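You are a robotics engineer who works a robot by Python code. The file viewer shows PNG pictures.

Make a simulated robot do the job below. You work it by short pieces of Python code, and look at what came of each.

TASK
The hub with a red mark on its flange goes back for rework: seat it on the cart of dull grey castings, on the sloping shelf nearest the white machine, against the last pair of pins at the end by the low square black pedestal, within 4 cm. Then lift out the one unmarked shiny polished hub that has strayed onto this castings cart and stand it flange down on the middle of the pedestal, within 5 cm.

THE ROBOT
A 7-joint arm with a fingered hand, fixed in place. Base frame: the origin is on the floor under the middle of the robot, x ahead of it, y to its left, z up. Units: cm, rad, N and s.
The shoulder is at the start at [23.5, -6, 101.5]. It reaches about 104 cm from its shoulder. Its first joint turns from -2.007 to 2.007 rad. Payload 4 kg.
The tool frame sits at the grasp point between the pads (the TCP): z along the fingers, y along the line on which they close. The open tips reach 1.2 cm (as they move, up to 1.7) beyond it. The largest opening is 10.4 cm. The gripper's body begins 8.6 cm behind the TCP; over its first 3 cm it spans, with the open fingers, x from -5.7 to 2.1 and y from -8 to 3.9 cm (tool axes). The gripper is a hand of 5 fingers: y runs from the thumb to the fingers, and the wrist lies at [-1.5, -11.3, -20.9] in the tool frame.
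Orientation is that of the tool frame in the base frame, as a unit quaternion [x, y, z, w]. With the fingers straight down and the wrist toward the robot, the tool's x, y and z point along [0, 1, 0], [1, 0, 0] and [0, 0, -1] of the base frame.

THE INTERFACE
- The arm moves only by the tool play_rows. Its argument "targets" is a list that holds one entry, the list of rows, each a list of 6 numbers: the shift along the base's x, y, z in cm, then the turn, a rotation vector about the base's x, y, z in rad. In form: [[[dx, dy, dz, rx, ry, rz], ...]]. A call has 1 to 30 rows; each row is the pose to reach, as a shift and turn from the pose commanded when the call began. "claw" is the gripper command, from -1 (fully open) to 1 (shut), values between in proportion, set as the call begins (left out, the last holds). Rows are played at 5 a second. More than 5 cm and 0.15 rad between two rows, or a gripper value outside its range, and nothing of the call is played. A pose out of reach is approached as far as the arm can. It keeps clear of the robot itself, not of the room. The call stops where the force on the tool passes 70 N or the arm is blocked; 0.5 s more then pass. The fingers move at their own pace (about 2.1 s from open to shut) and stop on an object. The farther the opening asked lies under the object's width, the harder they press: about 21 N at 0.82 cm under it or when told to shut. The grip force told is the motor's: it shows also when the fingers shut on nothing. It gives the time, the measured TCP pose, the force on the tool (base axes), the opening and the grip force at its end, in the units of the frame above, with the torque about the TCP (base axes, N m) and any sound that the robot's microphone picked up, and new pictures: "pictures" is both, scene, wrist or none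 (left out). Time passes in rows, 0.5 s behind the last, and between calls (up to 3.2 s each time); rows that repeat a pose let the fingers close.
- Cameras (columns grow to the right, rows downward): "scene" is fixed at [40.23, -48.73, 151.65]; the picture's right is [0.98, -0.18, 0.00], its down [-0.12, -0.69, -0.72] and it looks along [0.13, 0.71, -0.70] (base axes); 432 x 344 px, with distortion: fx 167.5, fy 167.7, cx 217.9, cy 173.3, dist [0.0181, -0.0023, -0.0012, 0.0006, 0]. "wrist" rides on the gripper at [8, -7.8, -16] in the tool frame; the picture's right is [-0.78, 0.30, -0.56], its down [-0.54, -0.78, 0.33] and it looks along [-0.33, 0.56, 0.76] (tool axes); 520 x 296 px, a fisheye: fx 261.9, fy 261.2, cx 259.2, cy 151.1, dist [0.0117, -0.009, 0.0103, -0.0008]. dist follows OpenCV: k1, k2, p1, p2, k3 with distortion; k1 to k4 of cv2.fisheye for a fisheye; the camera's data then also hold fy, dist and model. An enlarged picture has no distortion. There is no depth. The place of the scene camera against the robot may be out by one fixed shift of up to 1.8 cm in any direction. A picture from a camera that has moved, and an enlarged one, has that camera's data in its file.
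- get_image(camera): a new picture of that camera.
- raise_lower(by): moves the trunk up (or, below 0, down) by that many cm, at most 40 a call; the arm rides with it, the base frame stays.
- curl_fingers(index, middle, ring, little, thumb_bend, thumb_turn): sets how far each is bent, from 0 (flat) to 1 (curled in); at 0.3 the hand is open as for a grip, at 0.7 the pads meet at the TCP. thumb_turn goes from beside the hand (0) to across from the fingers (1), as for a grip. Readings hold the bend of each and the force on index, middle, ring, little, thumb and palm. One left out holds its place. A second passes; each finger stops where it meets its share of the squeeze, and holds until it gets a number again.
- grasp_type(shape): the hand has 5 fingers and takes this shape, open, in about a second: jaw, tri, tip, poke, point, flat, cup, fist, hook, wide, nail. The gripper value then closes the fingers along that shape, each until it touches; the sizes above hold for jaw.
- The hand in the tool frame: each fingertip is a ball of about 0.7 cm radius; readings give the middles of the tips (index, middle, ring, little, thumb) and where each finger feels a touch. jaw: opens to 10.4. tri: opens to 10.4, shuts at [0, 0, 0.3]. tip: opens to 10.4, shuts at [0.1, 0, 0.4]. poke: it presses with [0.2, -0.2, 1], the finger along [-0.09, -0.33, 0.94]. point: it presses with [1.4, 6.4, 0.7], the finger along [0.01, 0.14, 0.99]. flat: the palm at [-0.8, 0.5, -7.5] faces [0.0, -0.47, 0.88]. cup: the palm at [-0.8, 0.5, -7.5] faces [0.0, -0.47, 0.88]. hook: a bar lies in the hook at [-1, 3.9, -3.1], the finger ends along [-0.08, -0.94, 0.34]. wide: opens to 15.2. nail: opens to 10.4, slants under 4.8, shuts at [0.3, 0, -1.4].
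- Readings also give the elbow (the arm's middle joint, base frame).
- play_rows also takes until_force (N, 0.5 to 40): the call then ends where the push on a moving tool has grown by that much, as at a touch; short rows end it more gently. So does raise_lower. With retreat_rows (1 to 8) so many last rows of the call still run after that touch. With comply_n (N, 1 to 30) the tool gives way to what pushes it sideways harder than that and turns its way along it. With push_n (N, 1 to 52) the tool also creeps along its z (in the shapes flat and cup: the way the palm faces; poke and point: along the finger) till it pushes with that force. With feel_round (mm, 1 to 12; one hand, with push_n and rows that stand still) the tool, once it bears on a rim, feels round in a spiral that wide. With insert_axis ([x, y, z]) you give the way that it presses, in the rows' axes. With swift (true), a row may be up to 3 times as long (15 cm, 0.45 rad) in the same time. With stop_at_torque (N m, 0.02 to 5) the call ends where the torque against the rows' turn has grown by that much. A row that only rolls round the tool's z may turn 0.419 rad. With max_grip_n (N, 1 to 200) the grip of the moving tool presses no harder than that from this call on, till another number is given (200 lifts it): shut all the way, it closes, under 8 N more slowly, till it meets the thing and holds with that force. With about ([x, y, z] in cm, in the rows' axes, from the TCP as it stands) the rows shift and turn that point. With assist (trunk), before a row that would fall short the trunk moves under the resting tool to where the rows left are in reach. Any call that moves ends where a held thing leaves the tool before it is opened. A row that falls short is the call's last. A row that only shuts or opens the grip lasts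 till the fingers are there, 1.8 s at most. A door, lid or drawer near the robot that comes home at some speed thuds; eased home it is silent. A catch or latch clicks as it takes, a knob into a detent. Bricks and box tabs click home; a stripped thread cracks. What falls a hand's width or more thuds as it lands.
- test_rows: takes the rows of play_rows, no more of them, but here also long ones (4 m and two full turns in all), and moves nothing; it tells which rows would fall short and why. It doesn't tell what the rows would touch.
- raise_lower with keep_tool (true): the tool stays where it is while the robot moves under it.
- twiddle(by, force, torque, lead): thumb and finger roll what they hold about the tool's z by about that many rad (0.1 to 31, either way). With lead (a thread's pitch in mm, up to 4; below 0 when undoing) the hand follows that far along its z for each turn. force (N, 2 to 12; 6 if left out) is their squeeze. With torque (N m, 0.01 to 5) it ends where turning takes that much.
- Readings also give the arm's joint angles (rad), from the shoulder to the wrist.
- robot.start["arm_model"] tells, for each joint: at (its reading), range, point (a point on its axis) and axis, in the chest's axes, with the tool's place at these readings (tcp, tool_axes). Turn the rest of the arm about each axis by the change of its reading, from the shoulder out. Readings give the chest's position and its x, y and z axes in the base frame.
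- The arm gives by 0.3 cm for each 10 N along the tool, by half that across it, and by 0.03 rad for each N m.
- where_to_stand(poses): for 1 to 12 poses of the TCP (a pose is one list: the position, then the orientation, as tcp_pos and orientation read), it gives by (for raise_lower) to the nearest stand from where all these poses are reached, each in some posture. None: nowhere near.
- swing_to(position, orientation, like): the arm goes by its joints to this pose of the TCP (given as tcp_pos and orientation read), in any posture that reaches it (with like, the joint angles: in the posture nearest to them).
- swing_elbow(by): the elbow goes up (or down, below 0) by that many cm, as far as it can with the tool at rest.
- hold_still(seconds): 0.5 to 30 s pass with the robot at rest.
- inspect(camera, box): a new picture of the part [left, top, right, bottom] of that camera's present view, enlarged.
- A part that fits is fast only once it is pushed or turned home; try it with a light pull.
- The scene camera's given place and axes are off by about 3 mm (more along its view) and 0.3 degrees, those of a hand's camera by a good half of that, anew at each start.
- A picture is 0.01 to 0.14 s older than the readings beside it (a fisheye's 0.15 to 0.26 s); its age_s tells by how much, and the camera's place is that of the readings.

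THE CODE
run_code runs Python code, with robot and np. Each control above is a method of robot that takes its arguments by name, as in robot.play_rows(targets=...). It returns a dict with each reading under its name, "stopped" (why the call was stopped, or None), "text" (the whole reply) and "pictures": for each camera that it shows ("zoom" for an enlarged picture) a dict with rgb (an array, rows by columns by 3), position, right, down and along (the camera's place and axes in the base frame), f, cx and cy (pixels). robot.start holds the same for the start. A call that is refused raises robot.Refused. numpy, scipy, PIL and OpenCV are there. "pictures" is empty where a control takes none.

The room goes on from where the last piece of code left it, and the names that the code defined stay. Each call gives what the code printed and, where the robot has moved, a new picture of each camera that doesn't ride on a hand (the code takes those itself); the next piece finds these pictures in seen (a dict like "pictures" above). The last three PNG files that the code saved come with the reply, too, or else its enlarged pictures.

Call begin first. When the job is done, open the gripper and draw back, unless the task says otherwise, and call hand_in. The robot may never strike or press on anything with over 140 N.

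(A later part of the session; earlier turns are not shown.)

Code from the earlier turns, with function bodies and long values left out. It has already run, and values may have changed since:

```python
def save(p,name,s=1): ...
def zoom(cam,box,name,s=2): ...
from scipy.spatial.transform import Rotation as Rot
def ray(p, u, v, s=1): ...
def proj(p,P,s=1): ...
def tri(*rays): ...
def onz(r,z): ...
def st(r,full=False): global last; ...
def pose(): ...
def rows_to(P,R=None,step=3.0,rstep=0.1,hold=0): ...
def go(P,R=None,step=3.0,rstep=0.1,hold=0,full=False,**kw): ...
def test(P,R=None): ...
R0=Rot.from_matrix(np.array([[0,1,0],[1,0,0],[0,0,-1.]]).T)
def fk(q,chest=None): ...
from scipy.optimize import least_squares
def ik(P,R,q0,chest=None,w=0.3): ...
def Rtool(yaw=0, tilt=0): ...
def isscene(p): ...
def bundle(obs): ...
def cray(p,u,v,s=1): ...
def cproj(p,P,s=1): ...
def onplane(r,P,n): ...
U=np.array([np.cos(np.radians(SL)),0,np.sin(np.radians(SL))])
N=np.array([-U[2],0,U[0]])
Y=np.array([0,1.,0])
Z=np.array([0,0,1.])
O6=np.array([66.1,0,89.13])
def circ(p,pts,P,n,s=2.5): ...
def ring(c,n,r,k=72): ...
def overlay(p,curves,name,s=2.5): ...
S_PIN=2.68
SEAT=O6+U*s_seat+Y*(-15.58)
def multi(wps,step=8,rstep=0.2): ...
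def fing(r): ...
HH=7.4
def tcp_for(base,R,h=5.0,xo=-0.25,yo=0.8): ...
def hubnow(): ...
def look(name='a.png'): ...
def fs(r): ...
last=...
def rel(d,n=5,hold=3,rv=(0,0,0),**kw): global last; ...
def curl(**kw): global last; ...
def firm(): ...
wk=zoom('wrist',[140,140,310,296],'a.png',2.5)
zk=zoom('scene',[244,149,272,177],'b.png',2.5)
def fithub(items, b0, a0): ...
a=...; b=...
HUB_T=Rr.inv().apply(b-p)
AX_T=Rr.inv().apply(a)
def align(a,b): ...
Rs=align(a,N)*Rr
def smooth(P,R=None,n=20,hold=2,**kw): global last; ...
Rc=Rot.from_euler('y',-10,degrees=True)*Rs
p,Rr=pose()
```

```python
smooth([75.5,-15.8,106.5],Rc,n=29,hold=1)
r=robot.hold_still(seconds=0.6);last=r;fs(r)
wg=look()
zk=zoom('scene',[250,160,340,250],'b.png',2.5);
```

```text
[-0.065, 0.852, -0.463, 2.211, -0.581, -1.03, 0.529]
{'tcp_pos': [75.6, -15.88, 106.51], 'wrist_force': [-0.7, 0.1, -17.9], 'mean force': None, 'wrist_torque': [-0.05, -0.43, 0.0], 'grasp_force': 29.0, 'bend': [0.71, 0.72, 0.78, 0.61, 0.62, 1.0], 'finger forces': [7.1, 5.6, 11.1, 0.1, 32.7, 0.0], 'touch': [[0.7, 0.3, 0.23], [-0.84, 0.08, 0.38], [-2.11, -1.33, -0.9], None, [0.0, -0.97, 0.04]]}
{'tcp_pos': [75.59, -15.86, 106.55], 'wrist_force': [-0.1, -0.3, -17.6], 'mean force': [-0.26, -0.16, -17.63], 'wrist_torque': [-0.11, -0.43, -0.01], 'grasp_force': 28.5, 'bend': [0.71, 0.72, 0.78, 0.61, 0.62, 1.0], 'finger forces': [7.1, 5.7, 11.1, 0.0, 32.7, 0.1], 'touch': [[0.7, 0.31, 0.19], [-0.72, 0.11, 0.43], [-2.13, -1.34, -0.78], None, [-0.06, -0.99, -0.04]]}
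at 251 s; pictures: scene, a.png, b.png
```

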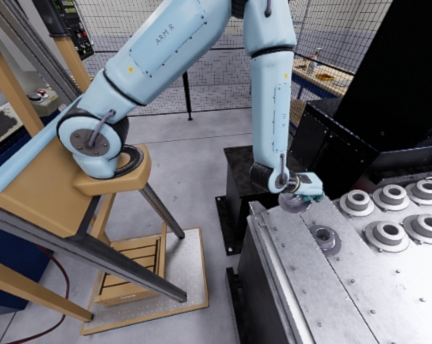

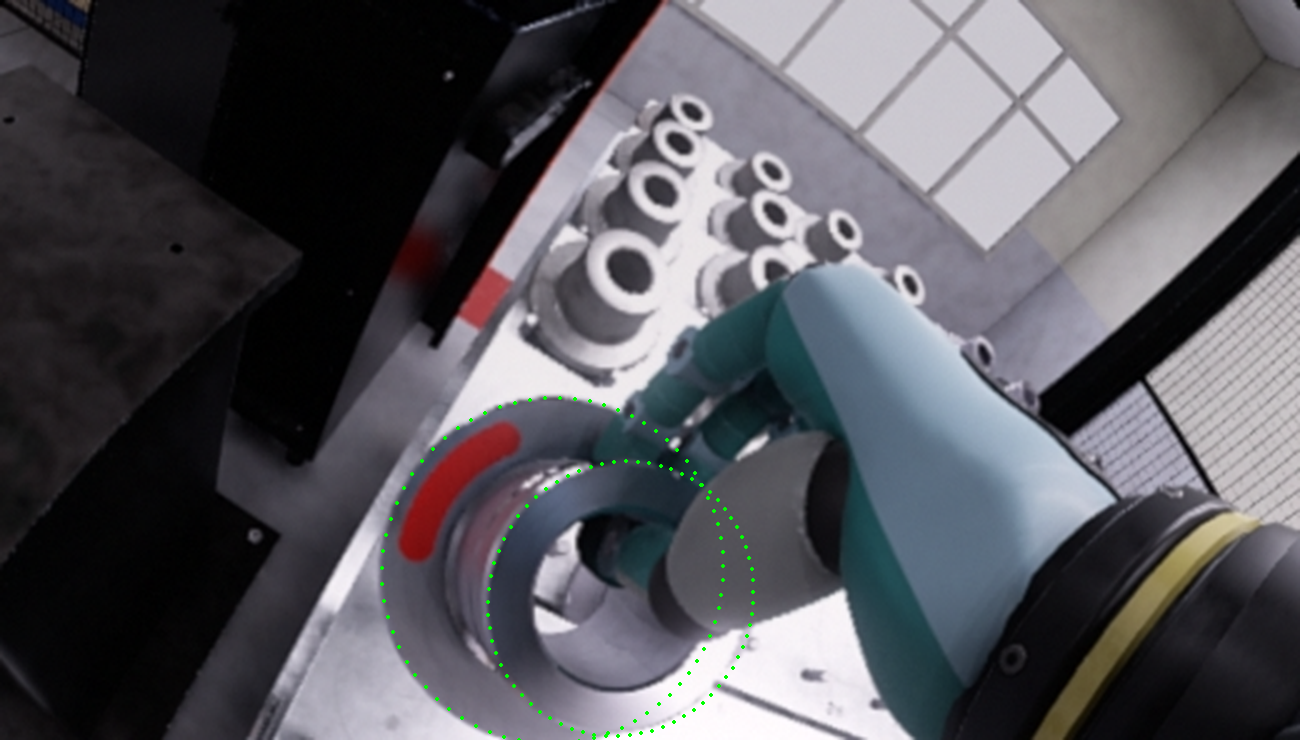

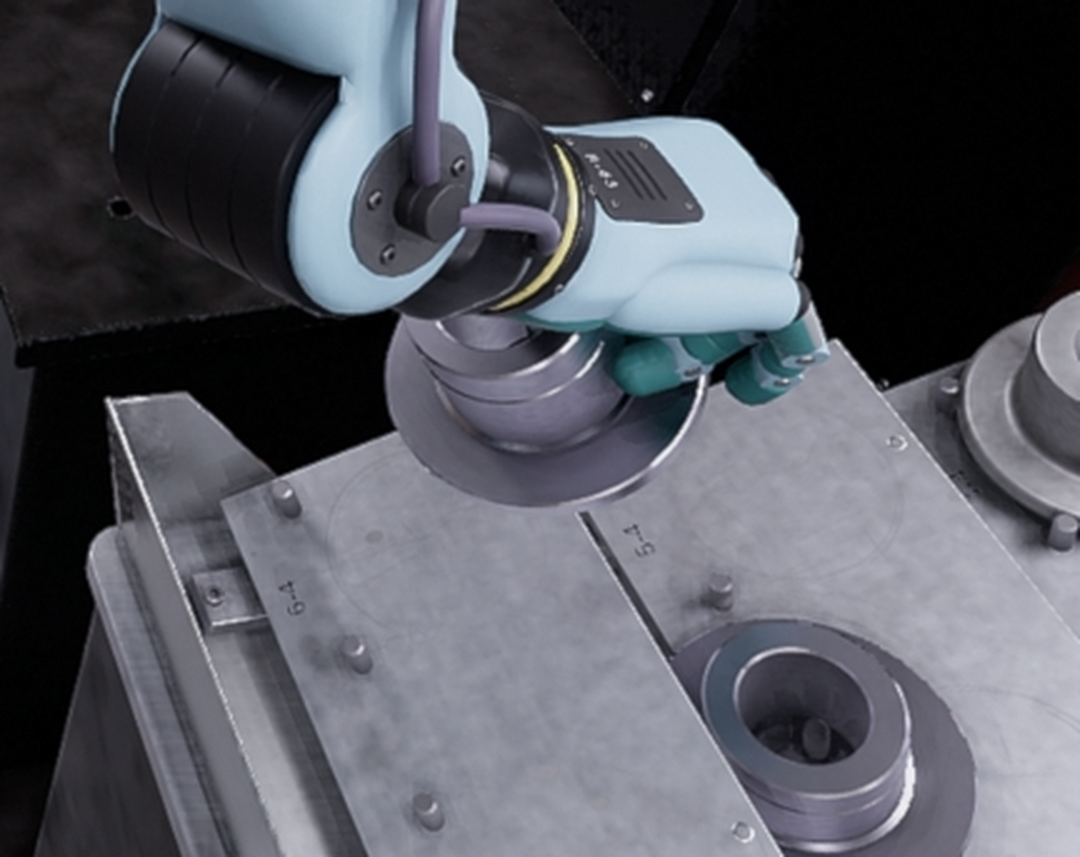

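```python
B=SEAT+U*1.0+N*3
smooth(B-Rs.apply(HUB_T),Rs,n=22,hold=3)
print(hubnow(),B)
wk=zoom('wrist',[120,140,290,296],'a.png',2.5)
zk=zoom('scene',[255,180,315,240],'b.png',2.5);
b,a=hubnow()
pins=[ring(O6+U*S_PIN+Y*y+N*2,N,0.45,16) for y in (-11.9,-19.28)]
overlay(zk,[ring(b+a*HH,a,3.32),ring(b+a*1.55,a,5.66)]+pins,'b.png')
overlay(wk,[ring(b+a*HH,a,3.32),ring(b+a*1.55,a,5.66)]+pins,'a.png')
```

```text
[-0.051, 0.958, -0.429, 2.147, -0.621, -0.908, 0.567]
{'tcp_pos': [73.8, -15.92, 99.71], 'wrist_force': [-0.1, -0.3, -17.6], 'mean force': [-0.26, -0.01, -17.88], 'wrist_torque': [-0.07, -0.44, -0.01], 'grasp_force': 29.2, 'bend': [0.71, 0.72, 0.77, 0.61, 0.62, 1.0], 'finger forces': [8.0, 7.0, 10.5, 0.1, 32.3, 0.0], 'touch': [[0.7, 0.39, 0.2], [-0.81, 0.15, 0.38], [-2.06, -1.32, -0.85], None, [0.06, -0.83, 0.03]]}
(array([ 72.6 , -15.46,  95.46]), array([-0.42,  0.  ,  0.91])) [ 72.72 -15.58  95.43]
at 257 s; pictures: scene, b.png, a.png
```

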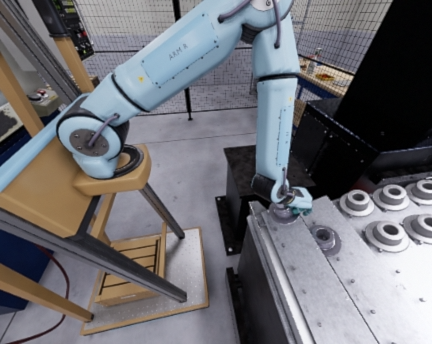

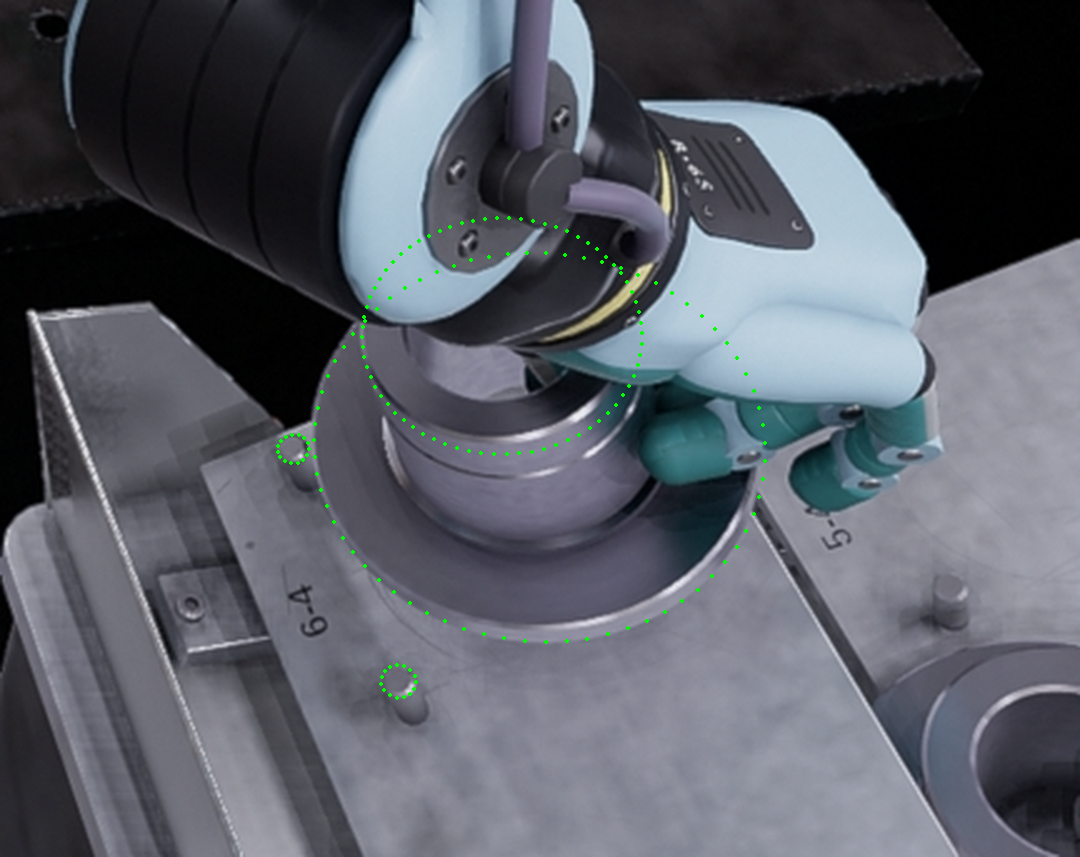

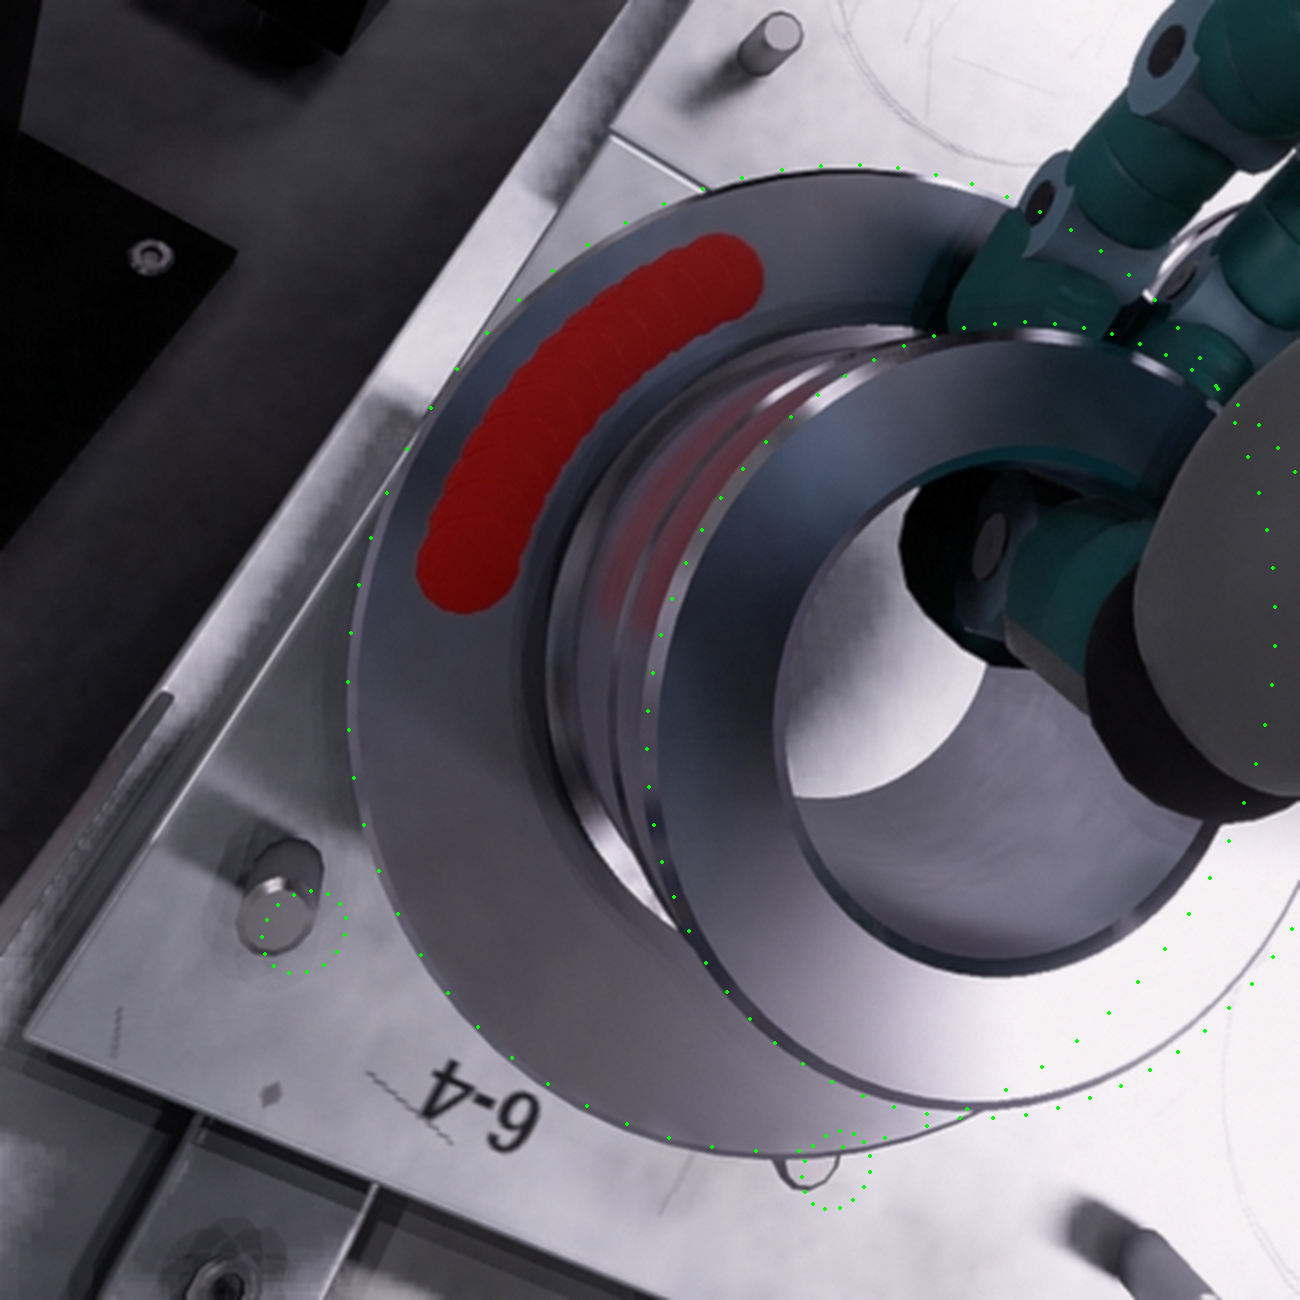

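```python
def hs():
    b,a=hubnow(); print('hub s,y,n',np.round([(b-O6)@U,b[1],(b-O6)@N],2),' F(u,y,n)',np.round([np.array(last.get('mean force') or last['wrist_force'])@v for v in (U,Y,N)],1))
rel(-N*2.0-U*0.2,n=8,hold=2,until_force=6);hs()
rel(-N*1.6,n=10,hold=2,until_force=5);hs()
r=robot.hold_still(seconds=0.6);last=r;fs(r);hs()
zk=zoom('scene',[255,185,315,245],'b.png',2.5);
```

```text
{'tcp_pos': [74.45, -15.97, 97.82], 'wrist_force': [0.9, -0.2, -16.6], 'mean force': [-0.13, -0.01, -17.95], 'wrist_torque': [-0.04, -0.46, -0.01], 'grasp_force': 28.6, 'bend': [0.71, 0.72, 0.77, 0.61, 0.62, 1.0], 'finger forces': [7.9, 7.0, 10.6, 0.0, 32.2, 0.0], 'touch': [[0.73, 0.45, 0.2], [-0.81, 0.2, 0.37], [-2.08, -1.29, -0.79], None, [0.03, -1.02, -0.02]]}
hub s,y,n [  8.35 -15.51   1.08]  F(u,y,n) [ -7.5  -0.  -16.3]
{'tcp_pos': [75.08, -15.92, 96.39], 'wrist_force': [0.5, -0.7, -18.0], 'mean force': [0.46, 0.49, -17.73], 'wrist_torque': [-0.1, -0.49, 0.04], 'grasp_force': 28.8, 'bend': [0.71, 0.72, 0.77, 0.61, 0.62, 1.0], 'finger forces': [8.1, 7.0, 10.6, 0.1, 32.3, 0.1], 'touch': [[0.69, 0.44, 0.19], [-0.81, 0.21, 0.37], [-2.11, -1.35, -0.8], None, [-0.01, -0.87, -0.02]]}
hub s,y,n [  8.33 -15.47  -0.48]  F(u,y,n) [ -6.9   0.5 -16.3]
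{'tcp_pos': [75.09, -15.92, 96.4], 'wrist_force': [0.0, -0.4, -18.1], 'mean force': [-0.04, -0.27, -18.01], 'wrist_torque': [-0.11, -0.46, -0.01], 'grasp_force': 28.8, 'bend': [0.71, 0.72, 0.77, 0.61, 0.62, 1.0], 'finger forces': [8.2, 6.9, 10.8, 0.0, 32.3, 0.0], 'touch': [[0.65, 0.39, 0.24], [-0.76, 0.2, 0.42], [-2.08, -1.31, -0.78], None, [-0.03, -0.92, 0.0]]}
hub s,y,n [  8.35 -15.47  -0.48]  F(u,y,n) [ -7.5  -0.3 -16.4]
at 263 s; pictures: scene, b.png
```

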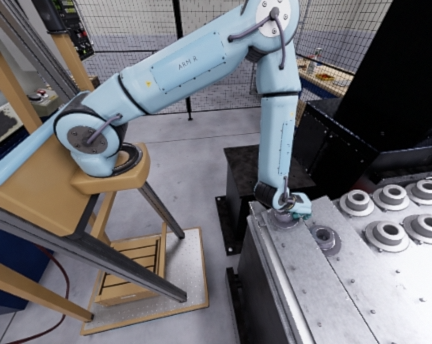

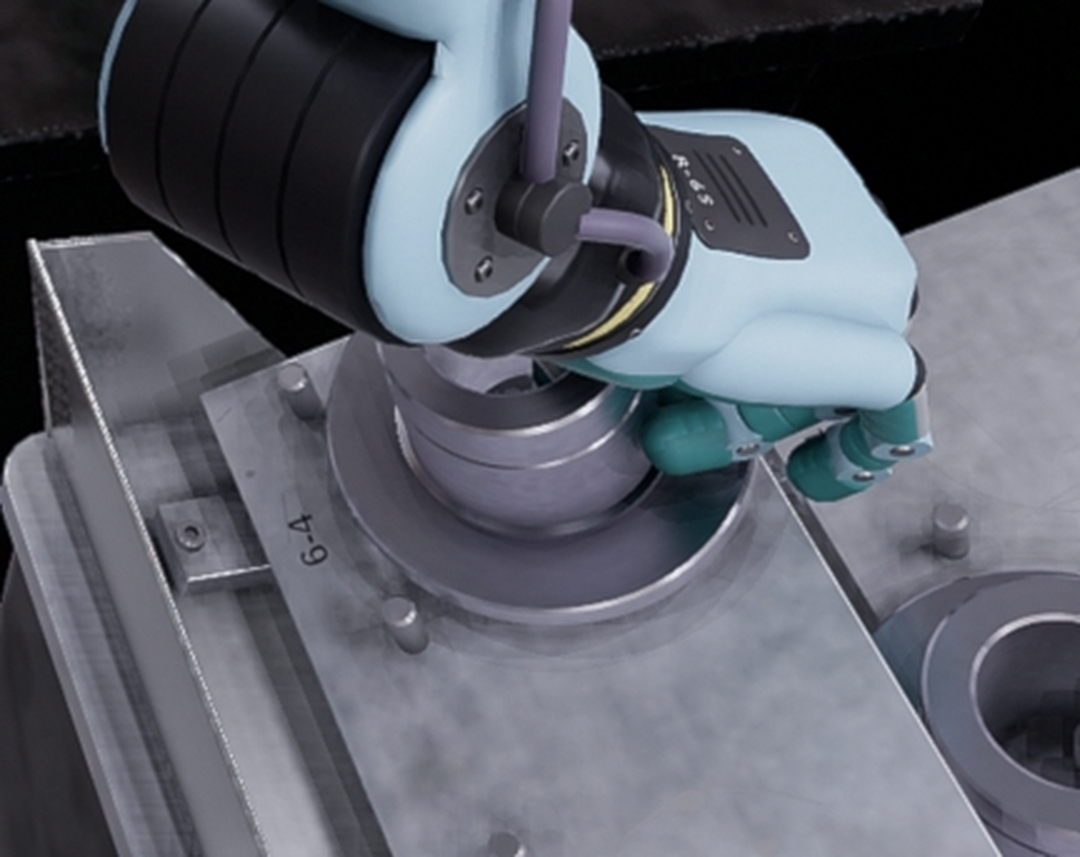

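```python
rel(-N*1.2,n=10,hold=2,until_force=5);hs()
r=robot.hold_still(seconds=0.6);last=r;fs(r);hs()
zk=zoom('scene',[255,185,315,245],'b.png',2.5);
wk=zoom('wrist',[120,140,290,296],'a.png',2.5)
```

```text
STOPPED stopped in row 6: the force on the tool changed by as much as was asked; the commanded pose now lies on the row's line, as far along as the tool got
{'tcp_pos': [75.22, -15.95, 96.09], 'wrist_force': [0.6, 0.5, -16.8], 'mean force': None, 'wrist_torque': [-0.07, -0.48, 0.01], 'grasp_force': 28.6, 'bend': [0.71, 0.72, 0.77, 0.61, 0.62, 1.0], 'finger forces': [8.6, 6.3, 10.8, 0.0, 32.0, 0.1], 'touch': [[0.73, 0.38, 0.18], [-0.84, 0.16, 0.42], [-2.05, -1.27, -0.74], None, [-0.02, -1.03, -0.01]]}
hub s,y,n [  8.34 -15.49  -0.81]  F(u,y,n) [ -6.4   0.5 -15.5]
{'tcp_pos': [75.19, -15.97, 96.07], 'wrist_force': [0.0, -0.2, -15.8], 'mean force': [-0.24, -0.07, -16.66], 'wrist_torque': [-0.01, -0.49, 0.01], 'grasp_force': 29.0, 'bend': [0.71, 0.72, 0.77, 0.61, 0.62, 1.0], 'finger forces': [8.8, 6.8, 10.5, 0.1, 31.6, 0.0], 'touch': [[0.67, 0.38, 0.24], [-0.76, 0.15, 0.48], [-2.11, -1.29, -0.81], None, [0.0, -0.98, 0.02]]}
hub s,y,n [  8.3  -15.51  -0.82]  F(u,y,n) [ -7.1  -0.1 -15.1]
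at 265 s; pictures: scene, b.png, a.png
```

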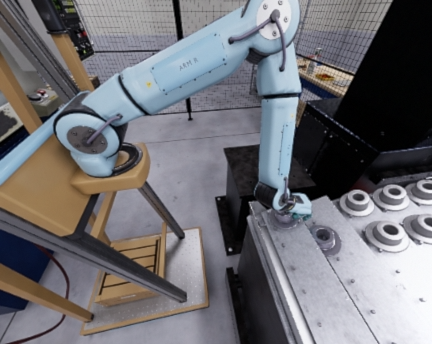

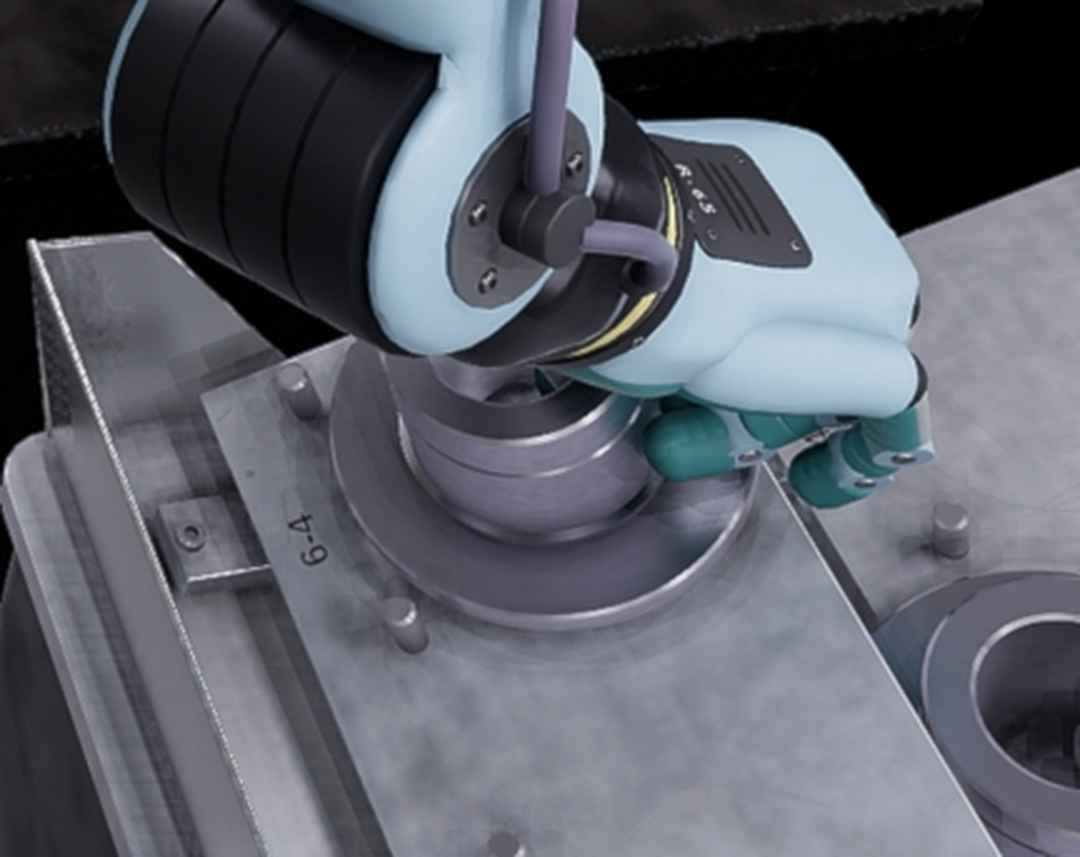

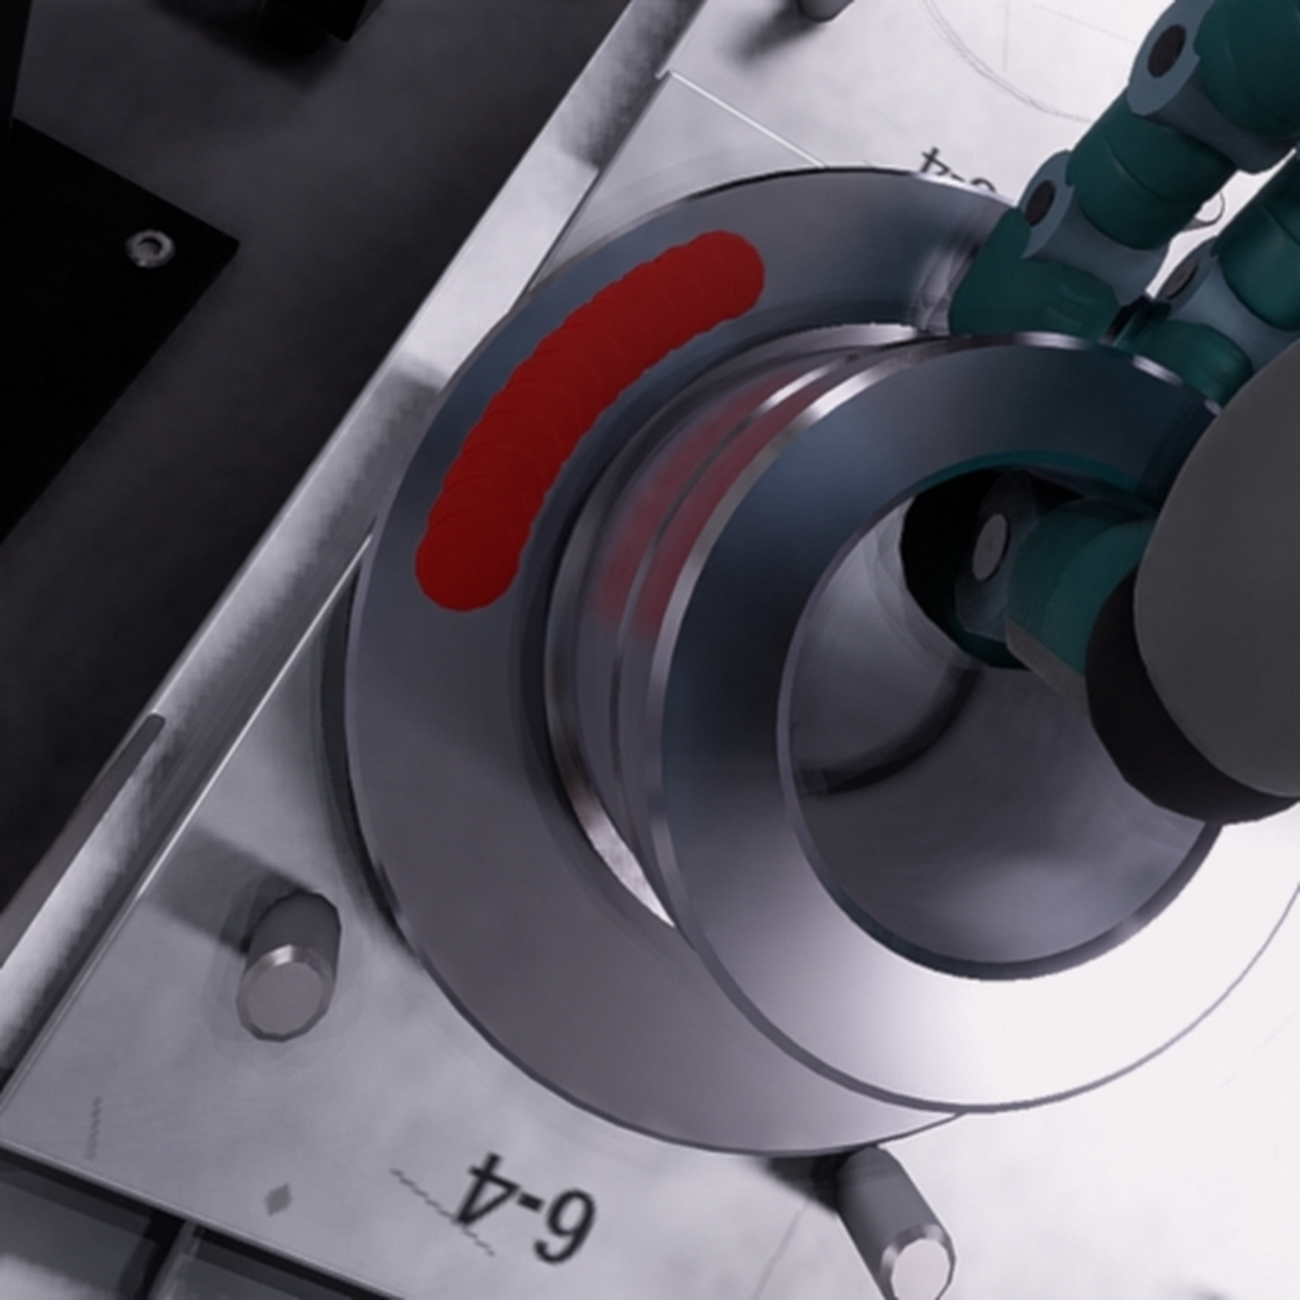

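```python
for i in range(3):
    rel(-U*0.3+Y*0.05,n=3,hold=3);hs()
for i in range(2):
    rel(-N*0.25,n=3,hold=3);hs()
zk=zoom('scene',[255,185,315,245],'b.png',2.5);
wk=zoom('wrist',[120,140,290,296],'a.png',2.5)
```

```text
{'tcp_pos': [74.95, -15.93, 95.99], 'wrist_force': [-0.7, 0.9, -17.5], 'mean force': [-0.21, -0.24, -17.26], 'wrist_torque': [-0.04, -0.46, -0.01], 'grasp_force': 29.0, 'bend': [0.71, 0.72, 0.77, 0.61, 0.62, 1.0], 'finger forces': [8.5, 6.6, 10.7, 0.1, 32.0, 0.1], 'touch': [[0.6, 0.46, 0.15], [-0.75, 0.22, 0.4], [-2.09, -1.3, -0.82], None, [-0.01, -0.99, 0.0]]}
hub s,y,n [  8.05 -15.48  -0.79]  F(u,y,n) [ -7.3  -0.2 -15.6]
{'tcp_pos': [74.72, -15.86, 95.77], 'wrist_force': [-0.6, -0.9, -18.7], 'mean force': [-0.34, -0.07, -17.48], 'wrist_torque': [-0.09, -0.48, -0.01], 'grasp_force': 28.9, 'bend': [0.71, 0.72, 0.77, 0.61, 0.62, 1.0], 'finger forces': [8.3, 6.5, 11.0, 0.0, 32.3, 0.1], 'touch': [[0.77, 0.45, 0.19], [-0.73, 0.16, 0.43], [-2.07, -1.28, -0.78], None, [0.0, -1.09, 0.02]]}
hub s,y,n [  7.75 -15.41  -0.9 ]  F(u,y,n) [ -7.5  -0.1 -15.8]
{'tcp_pos': [74.44, -15.86, 95.7], 'wrist_force': [2.4, -2.5, -16.3], 'mean force': [2.4, -1.86, -15.49], 'wrist_torque': [-0.08, -0.47, 0.04], 'grasp_force': 30.7, 'bend': [0.71, 0.72, 0.77, 0.61, 0.62, 1.0], 'finger forces': [8.8, 7.5, 12.8, 0.1, 31.3, 0.1], 'touch': [[0.69, 0.43, 0.2], [-0.79, 0.14, 0.44], [-2.09, -1.22, -0.78], None, [0.0, -0.87, -0.02]]}
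hub s,y,n [  7.47 -15.4   -0.85]  F(u,y,n) [ -4.2  -1.9 -15.1]
{'tcp_pos': [74.49, -15.88, 95.75], 'wrist_force': [-0.8, -2.9, -11.9], 'mean force': [-0.16, -2.73, -12.12], 'wrist_torque': [-0.02, -0.47, 0.08], 'grasp_force': 30.5, 'bend': [0.71, 0.72, 0.77, 0.61, 0.62, 1.0], 'finger forces': [8.8, 7.7, 13.5, 0.0, 31.4, 0.0], 'touch': [[0.67, 0.45, 0.21], [-0.85, 0.16, 0.48], [-2.06, -1.28, -0.82], None, [-0.04, -1.04, 0.02]]}
hub s,y,n [  7.54 -15.42  -0.83]  F(u,y,n) [ -5.2  -2.7 -11. ]
{'tcp_pos': [74.5, -15.88, 95.73], 'wrist_force': [-0.4, -2.1, -6.0], 'mean force': [-1.04, -2.74, -6.96], 'wrist_torque': [-0.07, -0.45, 0.08], 'grasp_force': 31.2, 'bend': [0.71, 0.72, 0.77, 0.61, 0.62, 1.0], 'finger forces': [9.1, 8.6, 13.5, 0.0, 31.4, 0.0], 'touch': [[0.73, 0.41, 0.16], [-0.8, 0.19, 0.34], [-2.06, -1.36, -0.74], None, [0.01, -1.03, 0.06]]}
hub s,y,n [  7.54 -15.42  -0.85]  F(u,y,n) [-3.8 -2.7 -5.9]
at 272 s; pictures: scene, b.png, a.png
```

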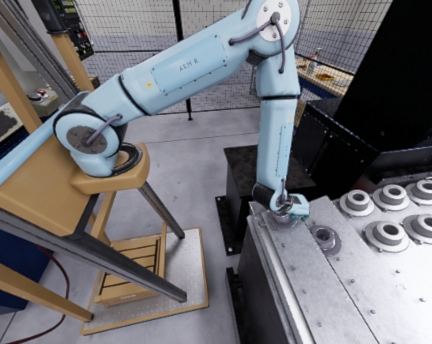

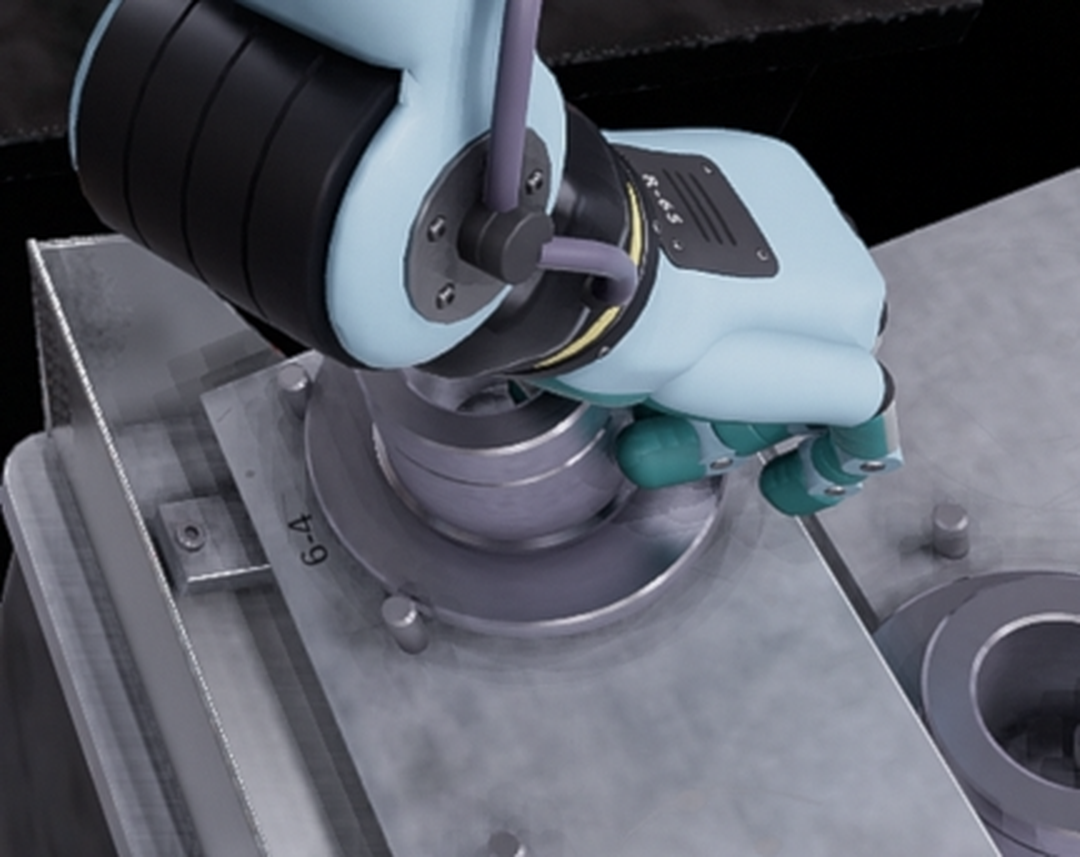

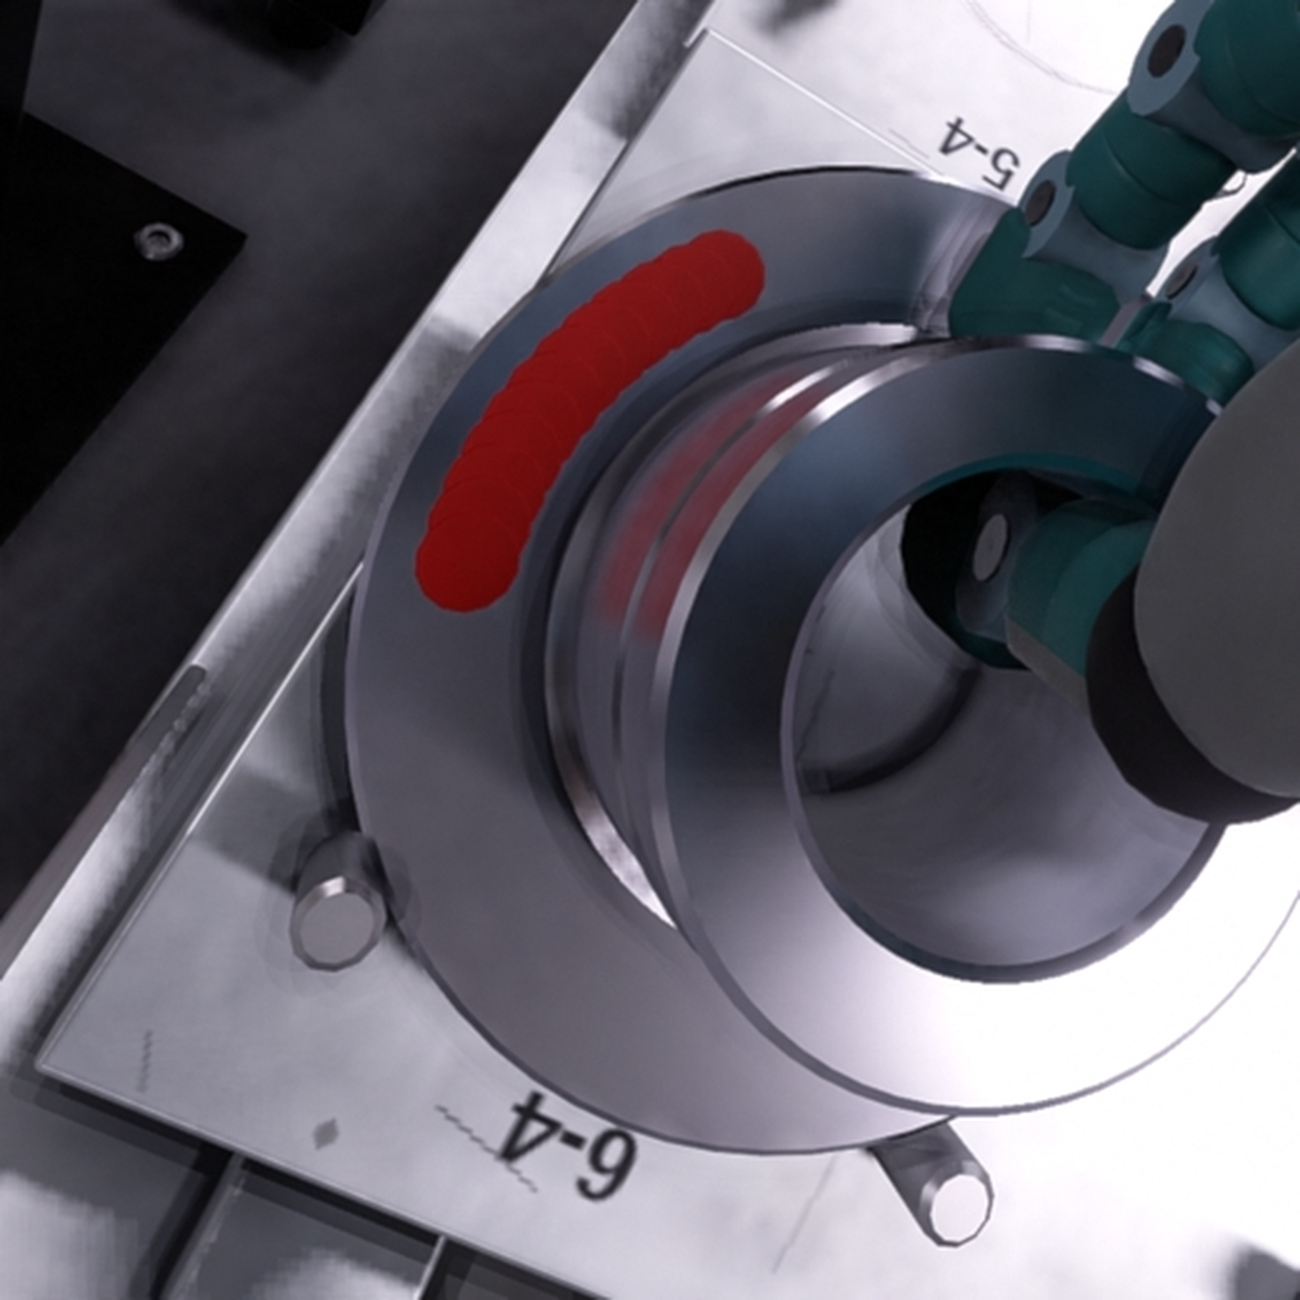

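```python
rel(-N*0.2-U*0.2-Y*0.15,n=3,hold=3);hs()
r=st(robot.play_rows(targets=[[[0,0,0,0,0,0]]*8],claw=0.55));fing(r);hs()
zk=zoom('scene',[255,185,315,245],'b.png',2.5);
wk=zoom('wrist',[120,140,290,296],'a.png',2.5)
```

```text
{'tcp_pos': [74.56, -16.01, 95.61], 'wrist_force': [2.1, -0.6, 1.8], 'mean force': [1.51, -0.52, 1.53], 'wrist_torque': [-0.08, -0.39, 0.06], 'grasp_force': 32.6, 'bend': [0.71, 0.73, 0.78, 0.61, 0.62, 1.0], 'finger forces': [11.5, 10.5, 12.6, 0.0, 30.9, 0.0], 'touch': [[0.64, 0.42, 0.22], [-0.78, 0.25, 0.38], [-2.14, -1.3, -0.87], None, [0.02, -1.0, -0.05]]}
hub s,y,n [  7.52 -15.54  -0.97]  F(u,y,n) [ 2.  -0.5  0.8]
stopped: None | time_s: 275.3 | tcp_pos: [74.45, -16.0, 95.39] | orientation: [0.69, 0.718, 0.09, 0.03] | wrist_force: [-4.4, -1.8, 11.1] | wrist_torque: [0.06, -0.04, -0.01] | grip_width: 2.58 | grasp_force: 0.0 | joint angles: [-0.052, 1.087, -0.419, 2.072, -0.557, -0.953, 0.56] | elbow: [57.09, -5.42, 148.85] 
{'tcp_pos': [74.45, -16.0, 95.39], 'mean force': [-1.24, -1.31, 9.45], 'wrist_torque': [0.06, -0.04, -0.01], 'grip_width': 2.58, 'bend': [0.7, 0.71, 0.75, 0.6, 0.58, 1.0], 'finger forces': [15.5, 0.1, 0.0, 0.0, 0.0, 0.0], 'fingertips': [[0.7, 1.06, 0.17], [-1.22, 0.85, -0.23], [-2.63, -0.1, -0.89], [-4.28, 2.22, -1.23], [0.19, -1.95, 0.13]], 'touch': [[0.42, 0.93, 0.74], None, None, None, None]}
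hub s,y,n [  7.36 -15.53  -1.14]  F(u,y,n) [ 2.8 -1.3  9.1]
at 275 s; pictures: scene, b.png, a.png
```

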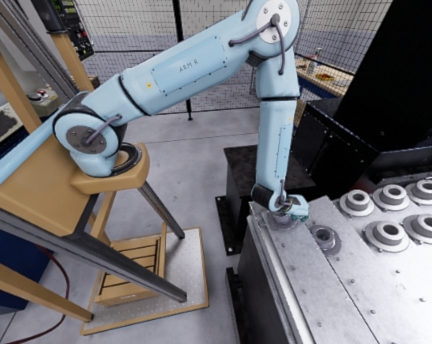

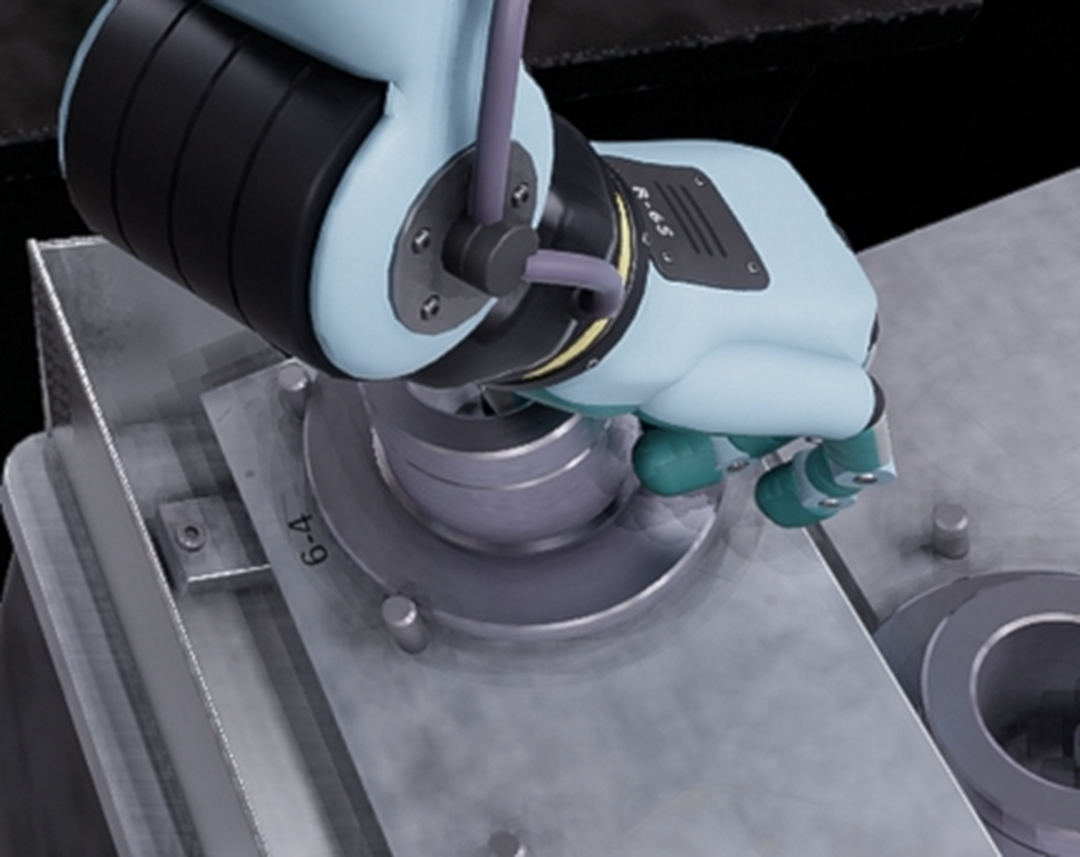

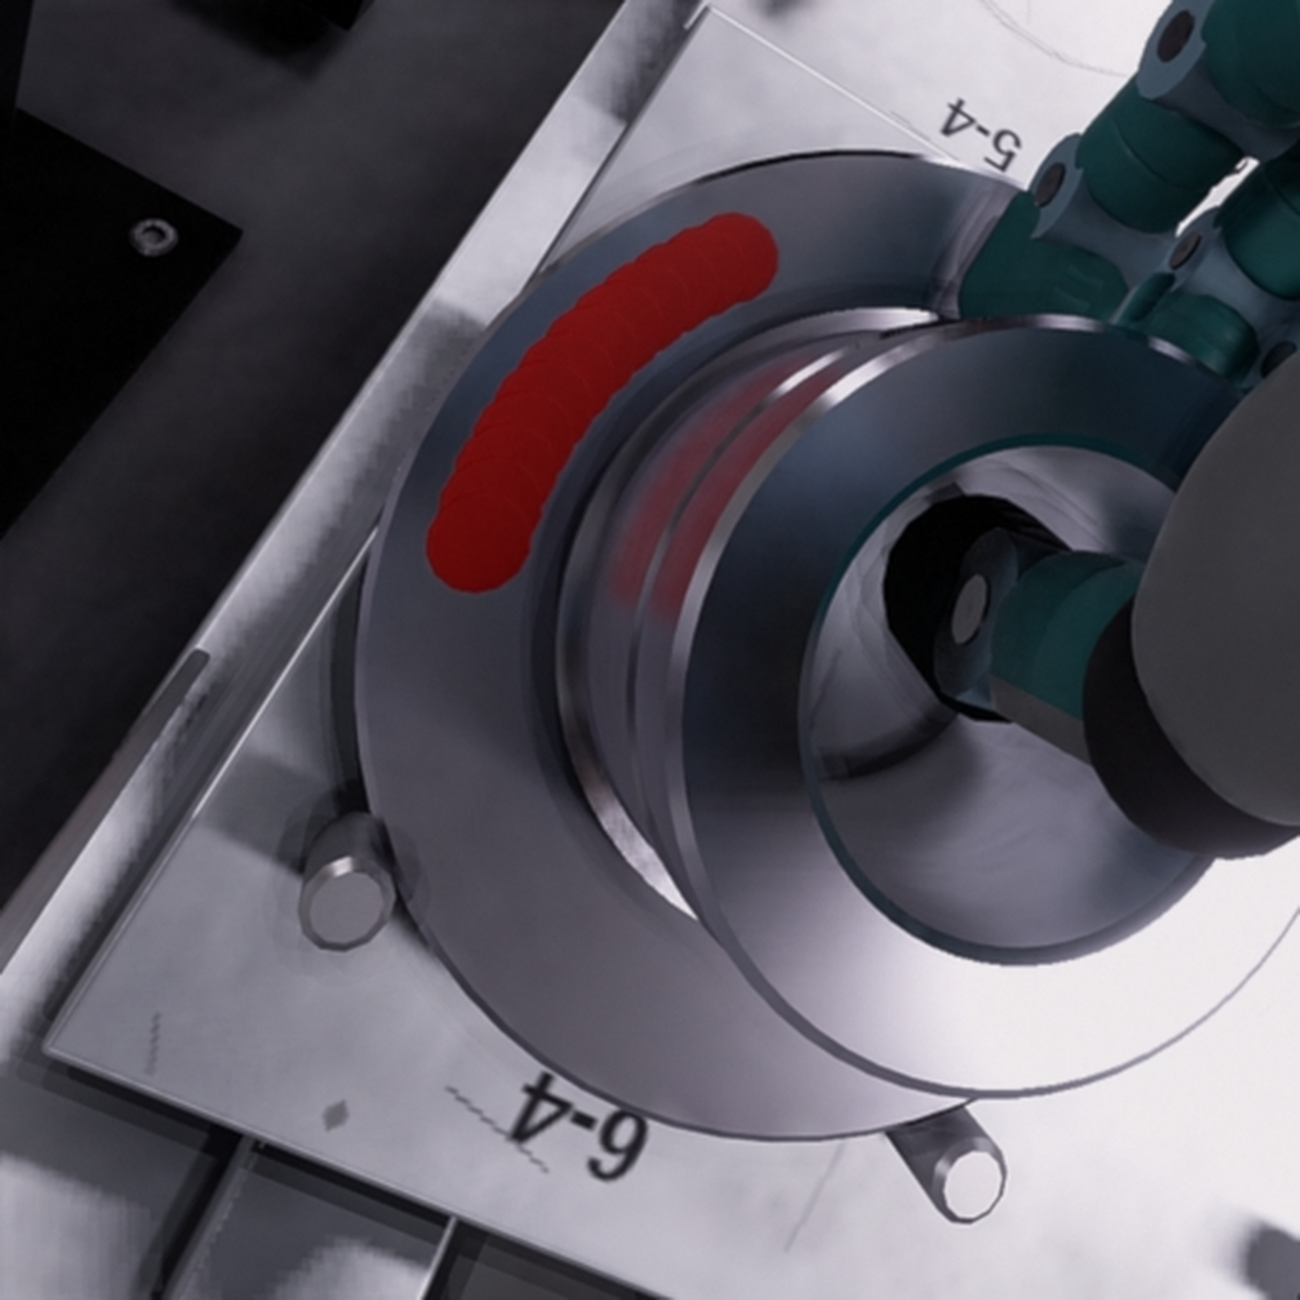

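```python
rel(N*1.0,n=4,hold=6);fing(last)
rel(N*1.0,n=4,hold=2);fing(last)
```

```text
{'tcp_pos': [74.05, -15.86, 95.96], 'wrist_force': [2.0, -0.4, -0.1], 'mean force': [0.03, -0.25, 1.18], 'wrist_torque': [0.0, -0.03, 0.03], 'grasp_force': 0.0, 'bend': [0.69, 0.71, 0.75, 0.6, 0.58, 1.0], 'finger forces': [1.7, 0.0, 0.0, 0.0, 0.1, 0.1], 'touch': [[0.57, 0.62, 0.25], None, None, None, None]}
{'tcp_pos': [74.05, -15.86, 95.96], 'mean force': [0.03, -0.25, 1.18], 'wrist_torque': [0.0, -0.03, 0.03], 'grip_width': 2.55, 'bend': [0.69, 0.71, 0.75, 0.6, 0.58, 1.0], 'finger forces': [1.7, 0.0, 0.0, 0.0, 0.1, 0.1], 'fingertips': [[0.7, 1.15, 0.24], [-1.22, 0.85, -0.23], [-2.63, -0.1, -0.89], [-4.28, 2.22, -1.23], [0.19, -1.92, 0.08]], 'touch': [[0.57, 0.62, 0.25], None, None, None, None]}
{'tcp_pos': [73.64, -15.97, 96.73], 'wrist_force': [2.2, 1.6, -0.9], 'mean force': [2.5, 0.95, 0.39], 'wrist_torque': [0.0, 0.0, -0.02], 'grasp_force': 0.0, 'bend': [0.7, 0.71, 0.75, 0.6, 0.58, 1.0], 'finger forces': [2.3, 0.1, 0.0, 0.0, 0.0, 0.1], 'touch': [[0.54, 0.62, 0.25], None, None, None, None]}
{'tcp_pos': [73.64, -15.97, 96.73], 'mean force': [2.5, 0.95, 0.39], 'wrist_torque': [0.0, 0.0, -0.02], 'grip_width': 2.56, 'bend': [0.7, 0.71, 0.75, 0.6, 0.58, 1.0], 'finger forces': [2.3, 0.1, 0.0, 0.0, 0.0, 0.1], 'fingertips': [[0.61, 1.11, 0.14], [-1.22, 0.85, -0.23], [-2.63, -0.1, -0.89], [-4.28, 2.22, -1.23], [0.19, -1.92, 0.08]], 'touch': [[0.54, 0.62, 0.25], None, None, None, None]}
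at 279 s; pictures: scene
```

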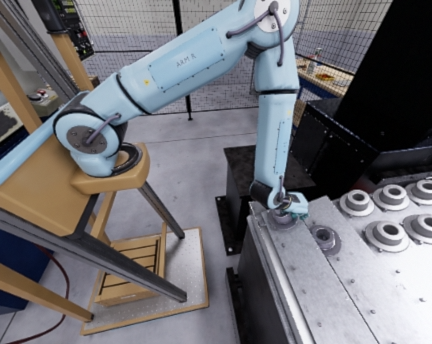

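```python
r=st(robot.play_rows(targets=[[[0,0,0,0,0,0]]*6],claw=0.4));fing(r)
d=N*0.96+U*0.15
rel(d*4.5,n=10,hold=1,until_force=5);fing(last)
```

```text
stopped: None | time_s: 281.1 | tcp_pos: [73.63, -15.98, 96.72] | orientation: [0.689, 0.719, 0.087, 0.028] | wrist_force: [-0.2, -0.5, -1.6] | wrist_torque: [-0.02, 0.02, 0.01] | grip_width: 3.11 | grasp_force: 0.1 | joint angles: [-0.054, 1.049, -0.426, 2.11, -0.572, -0.949, 0.557] | elbow: [56.66, -5.57, 150.23] 
{'tcp_pos': [73.63, -15.98, 96.72], 'mean force': [0.46, -0.04, 0.03], 'wrist_torque': [-0.02, 0.02, 0.01], 'grip_width': 3.11, 'bend': [0.58, 0.58, 0.58, 0.58, 0.57, 1.0], 'finger forces': [0.0, 0.0, 0.1, 0.1, 0.1, 0.0], 'fingertips': [[0.64, 2.2, 0.4], [-1.16, 2.31, 0.42], [-2.83, 2.32, -0.06], [-4.17, 2.55, -1.17], [0.04, -2.34, 0.31]], 'touch': None}
{'tcp_pos': [72.64, -15.92, 101.0], 'wrist_force': [0.3, 0.2, 0.2], 'mean force': None, 'wrist_torque': [0.0, 0.01, 0.04], 'grasp_force': 0.2, 'bend': [0.58, 0.58, 0.58, 0.58, 0.57, 1.0], 'finger forces': [0.1, 0.0, 0.1, 0.0, 0.1, 0.1], 'touch': None}
{'tcp_pos': [72.64, -15.92, 101.0], 'mean force': None, 'wrist_torque': [0.0, 0.01, 0.04], 'grip_width': 3.11, 'bend': [0.58, 0.58, 0.58, 0.58, 0.57, 1.0], 'finger forces': [0.1, 0.0, 0.1, 0.0, 0.1, 0.1], 'fingertips': [[0.64, 2.2, 0.4], [-1.16, 2.31, 0.42], [-2.83, 2.32, -0.06], [-4.17, 2.55, -1.17], [0.04, -2.34, 0.31]], 'touch': None}
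at 284 s; pictures: scene
```

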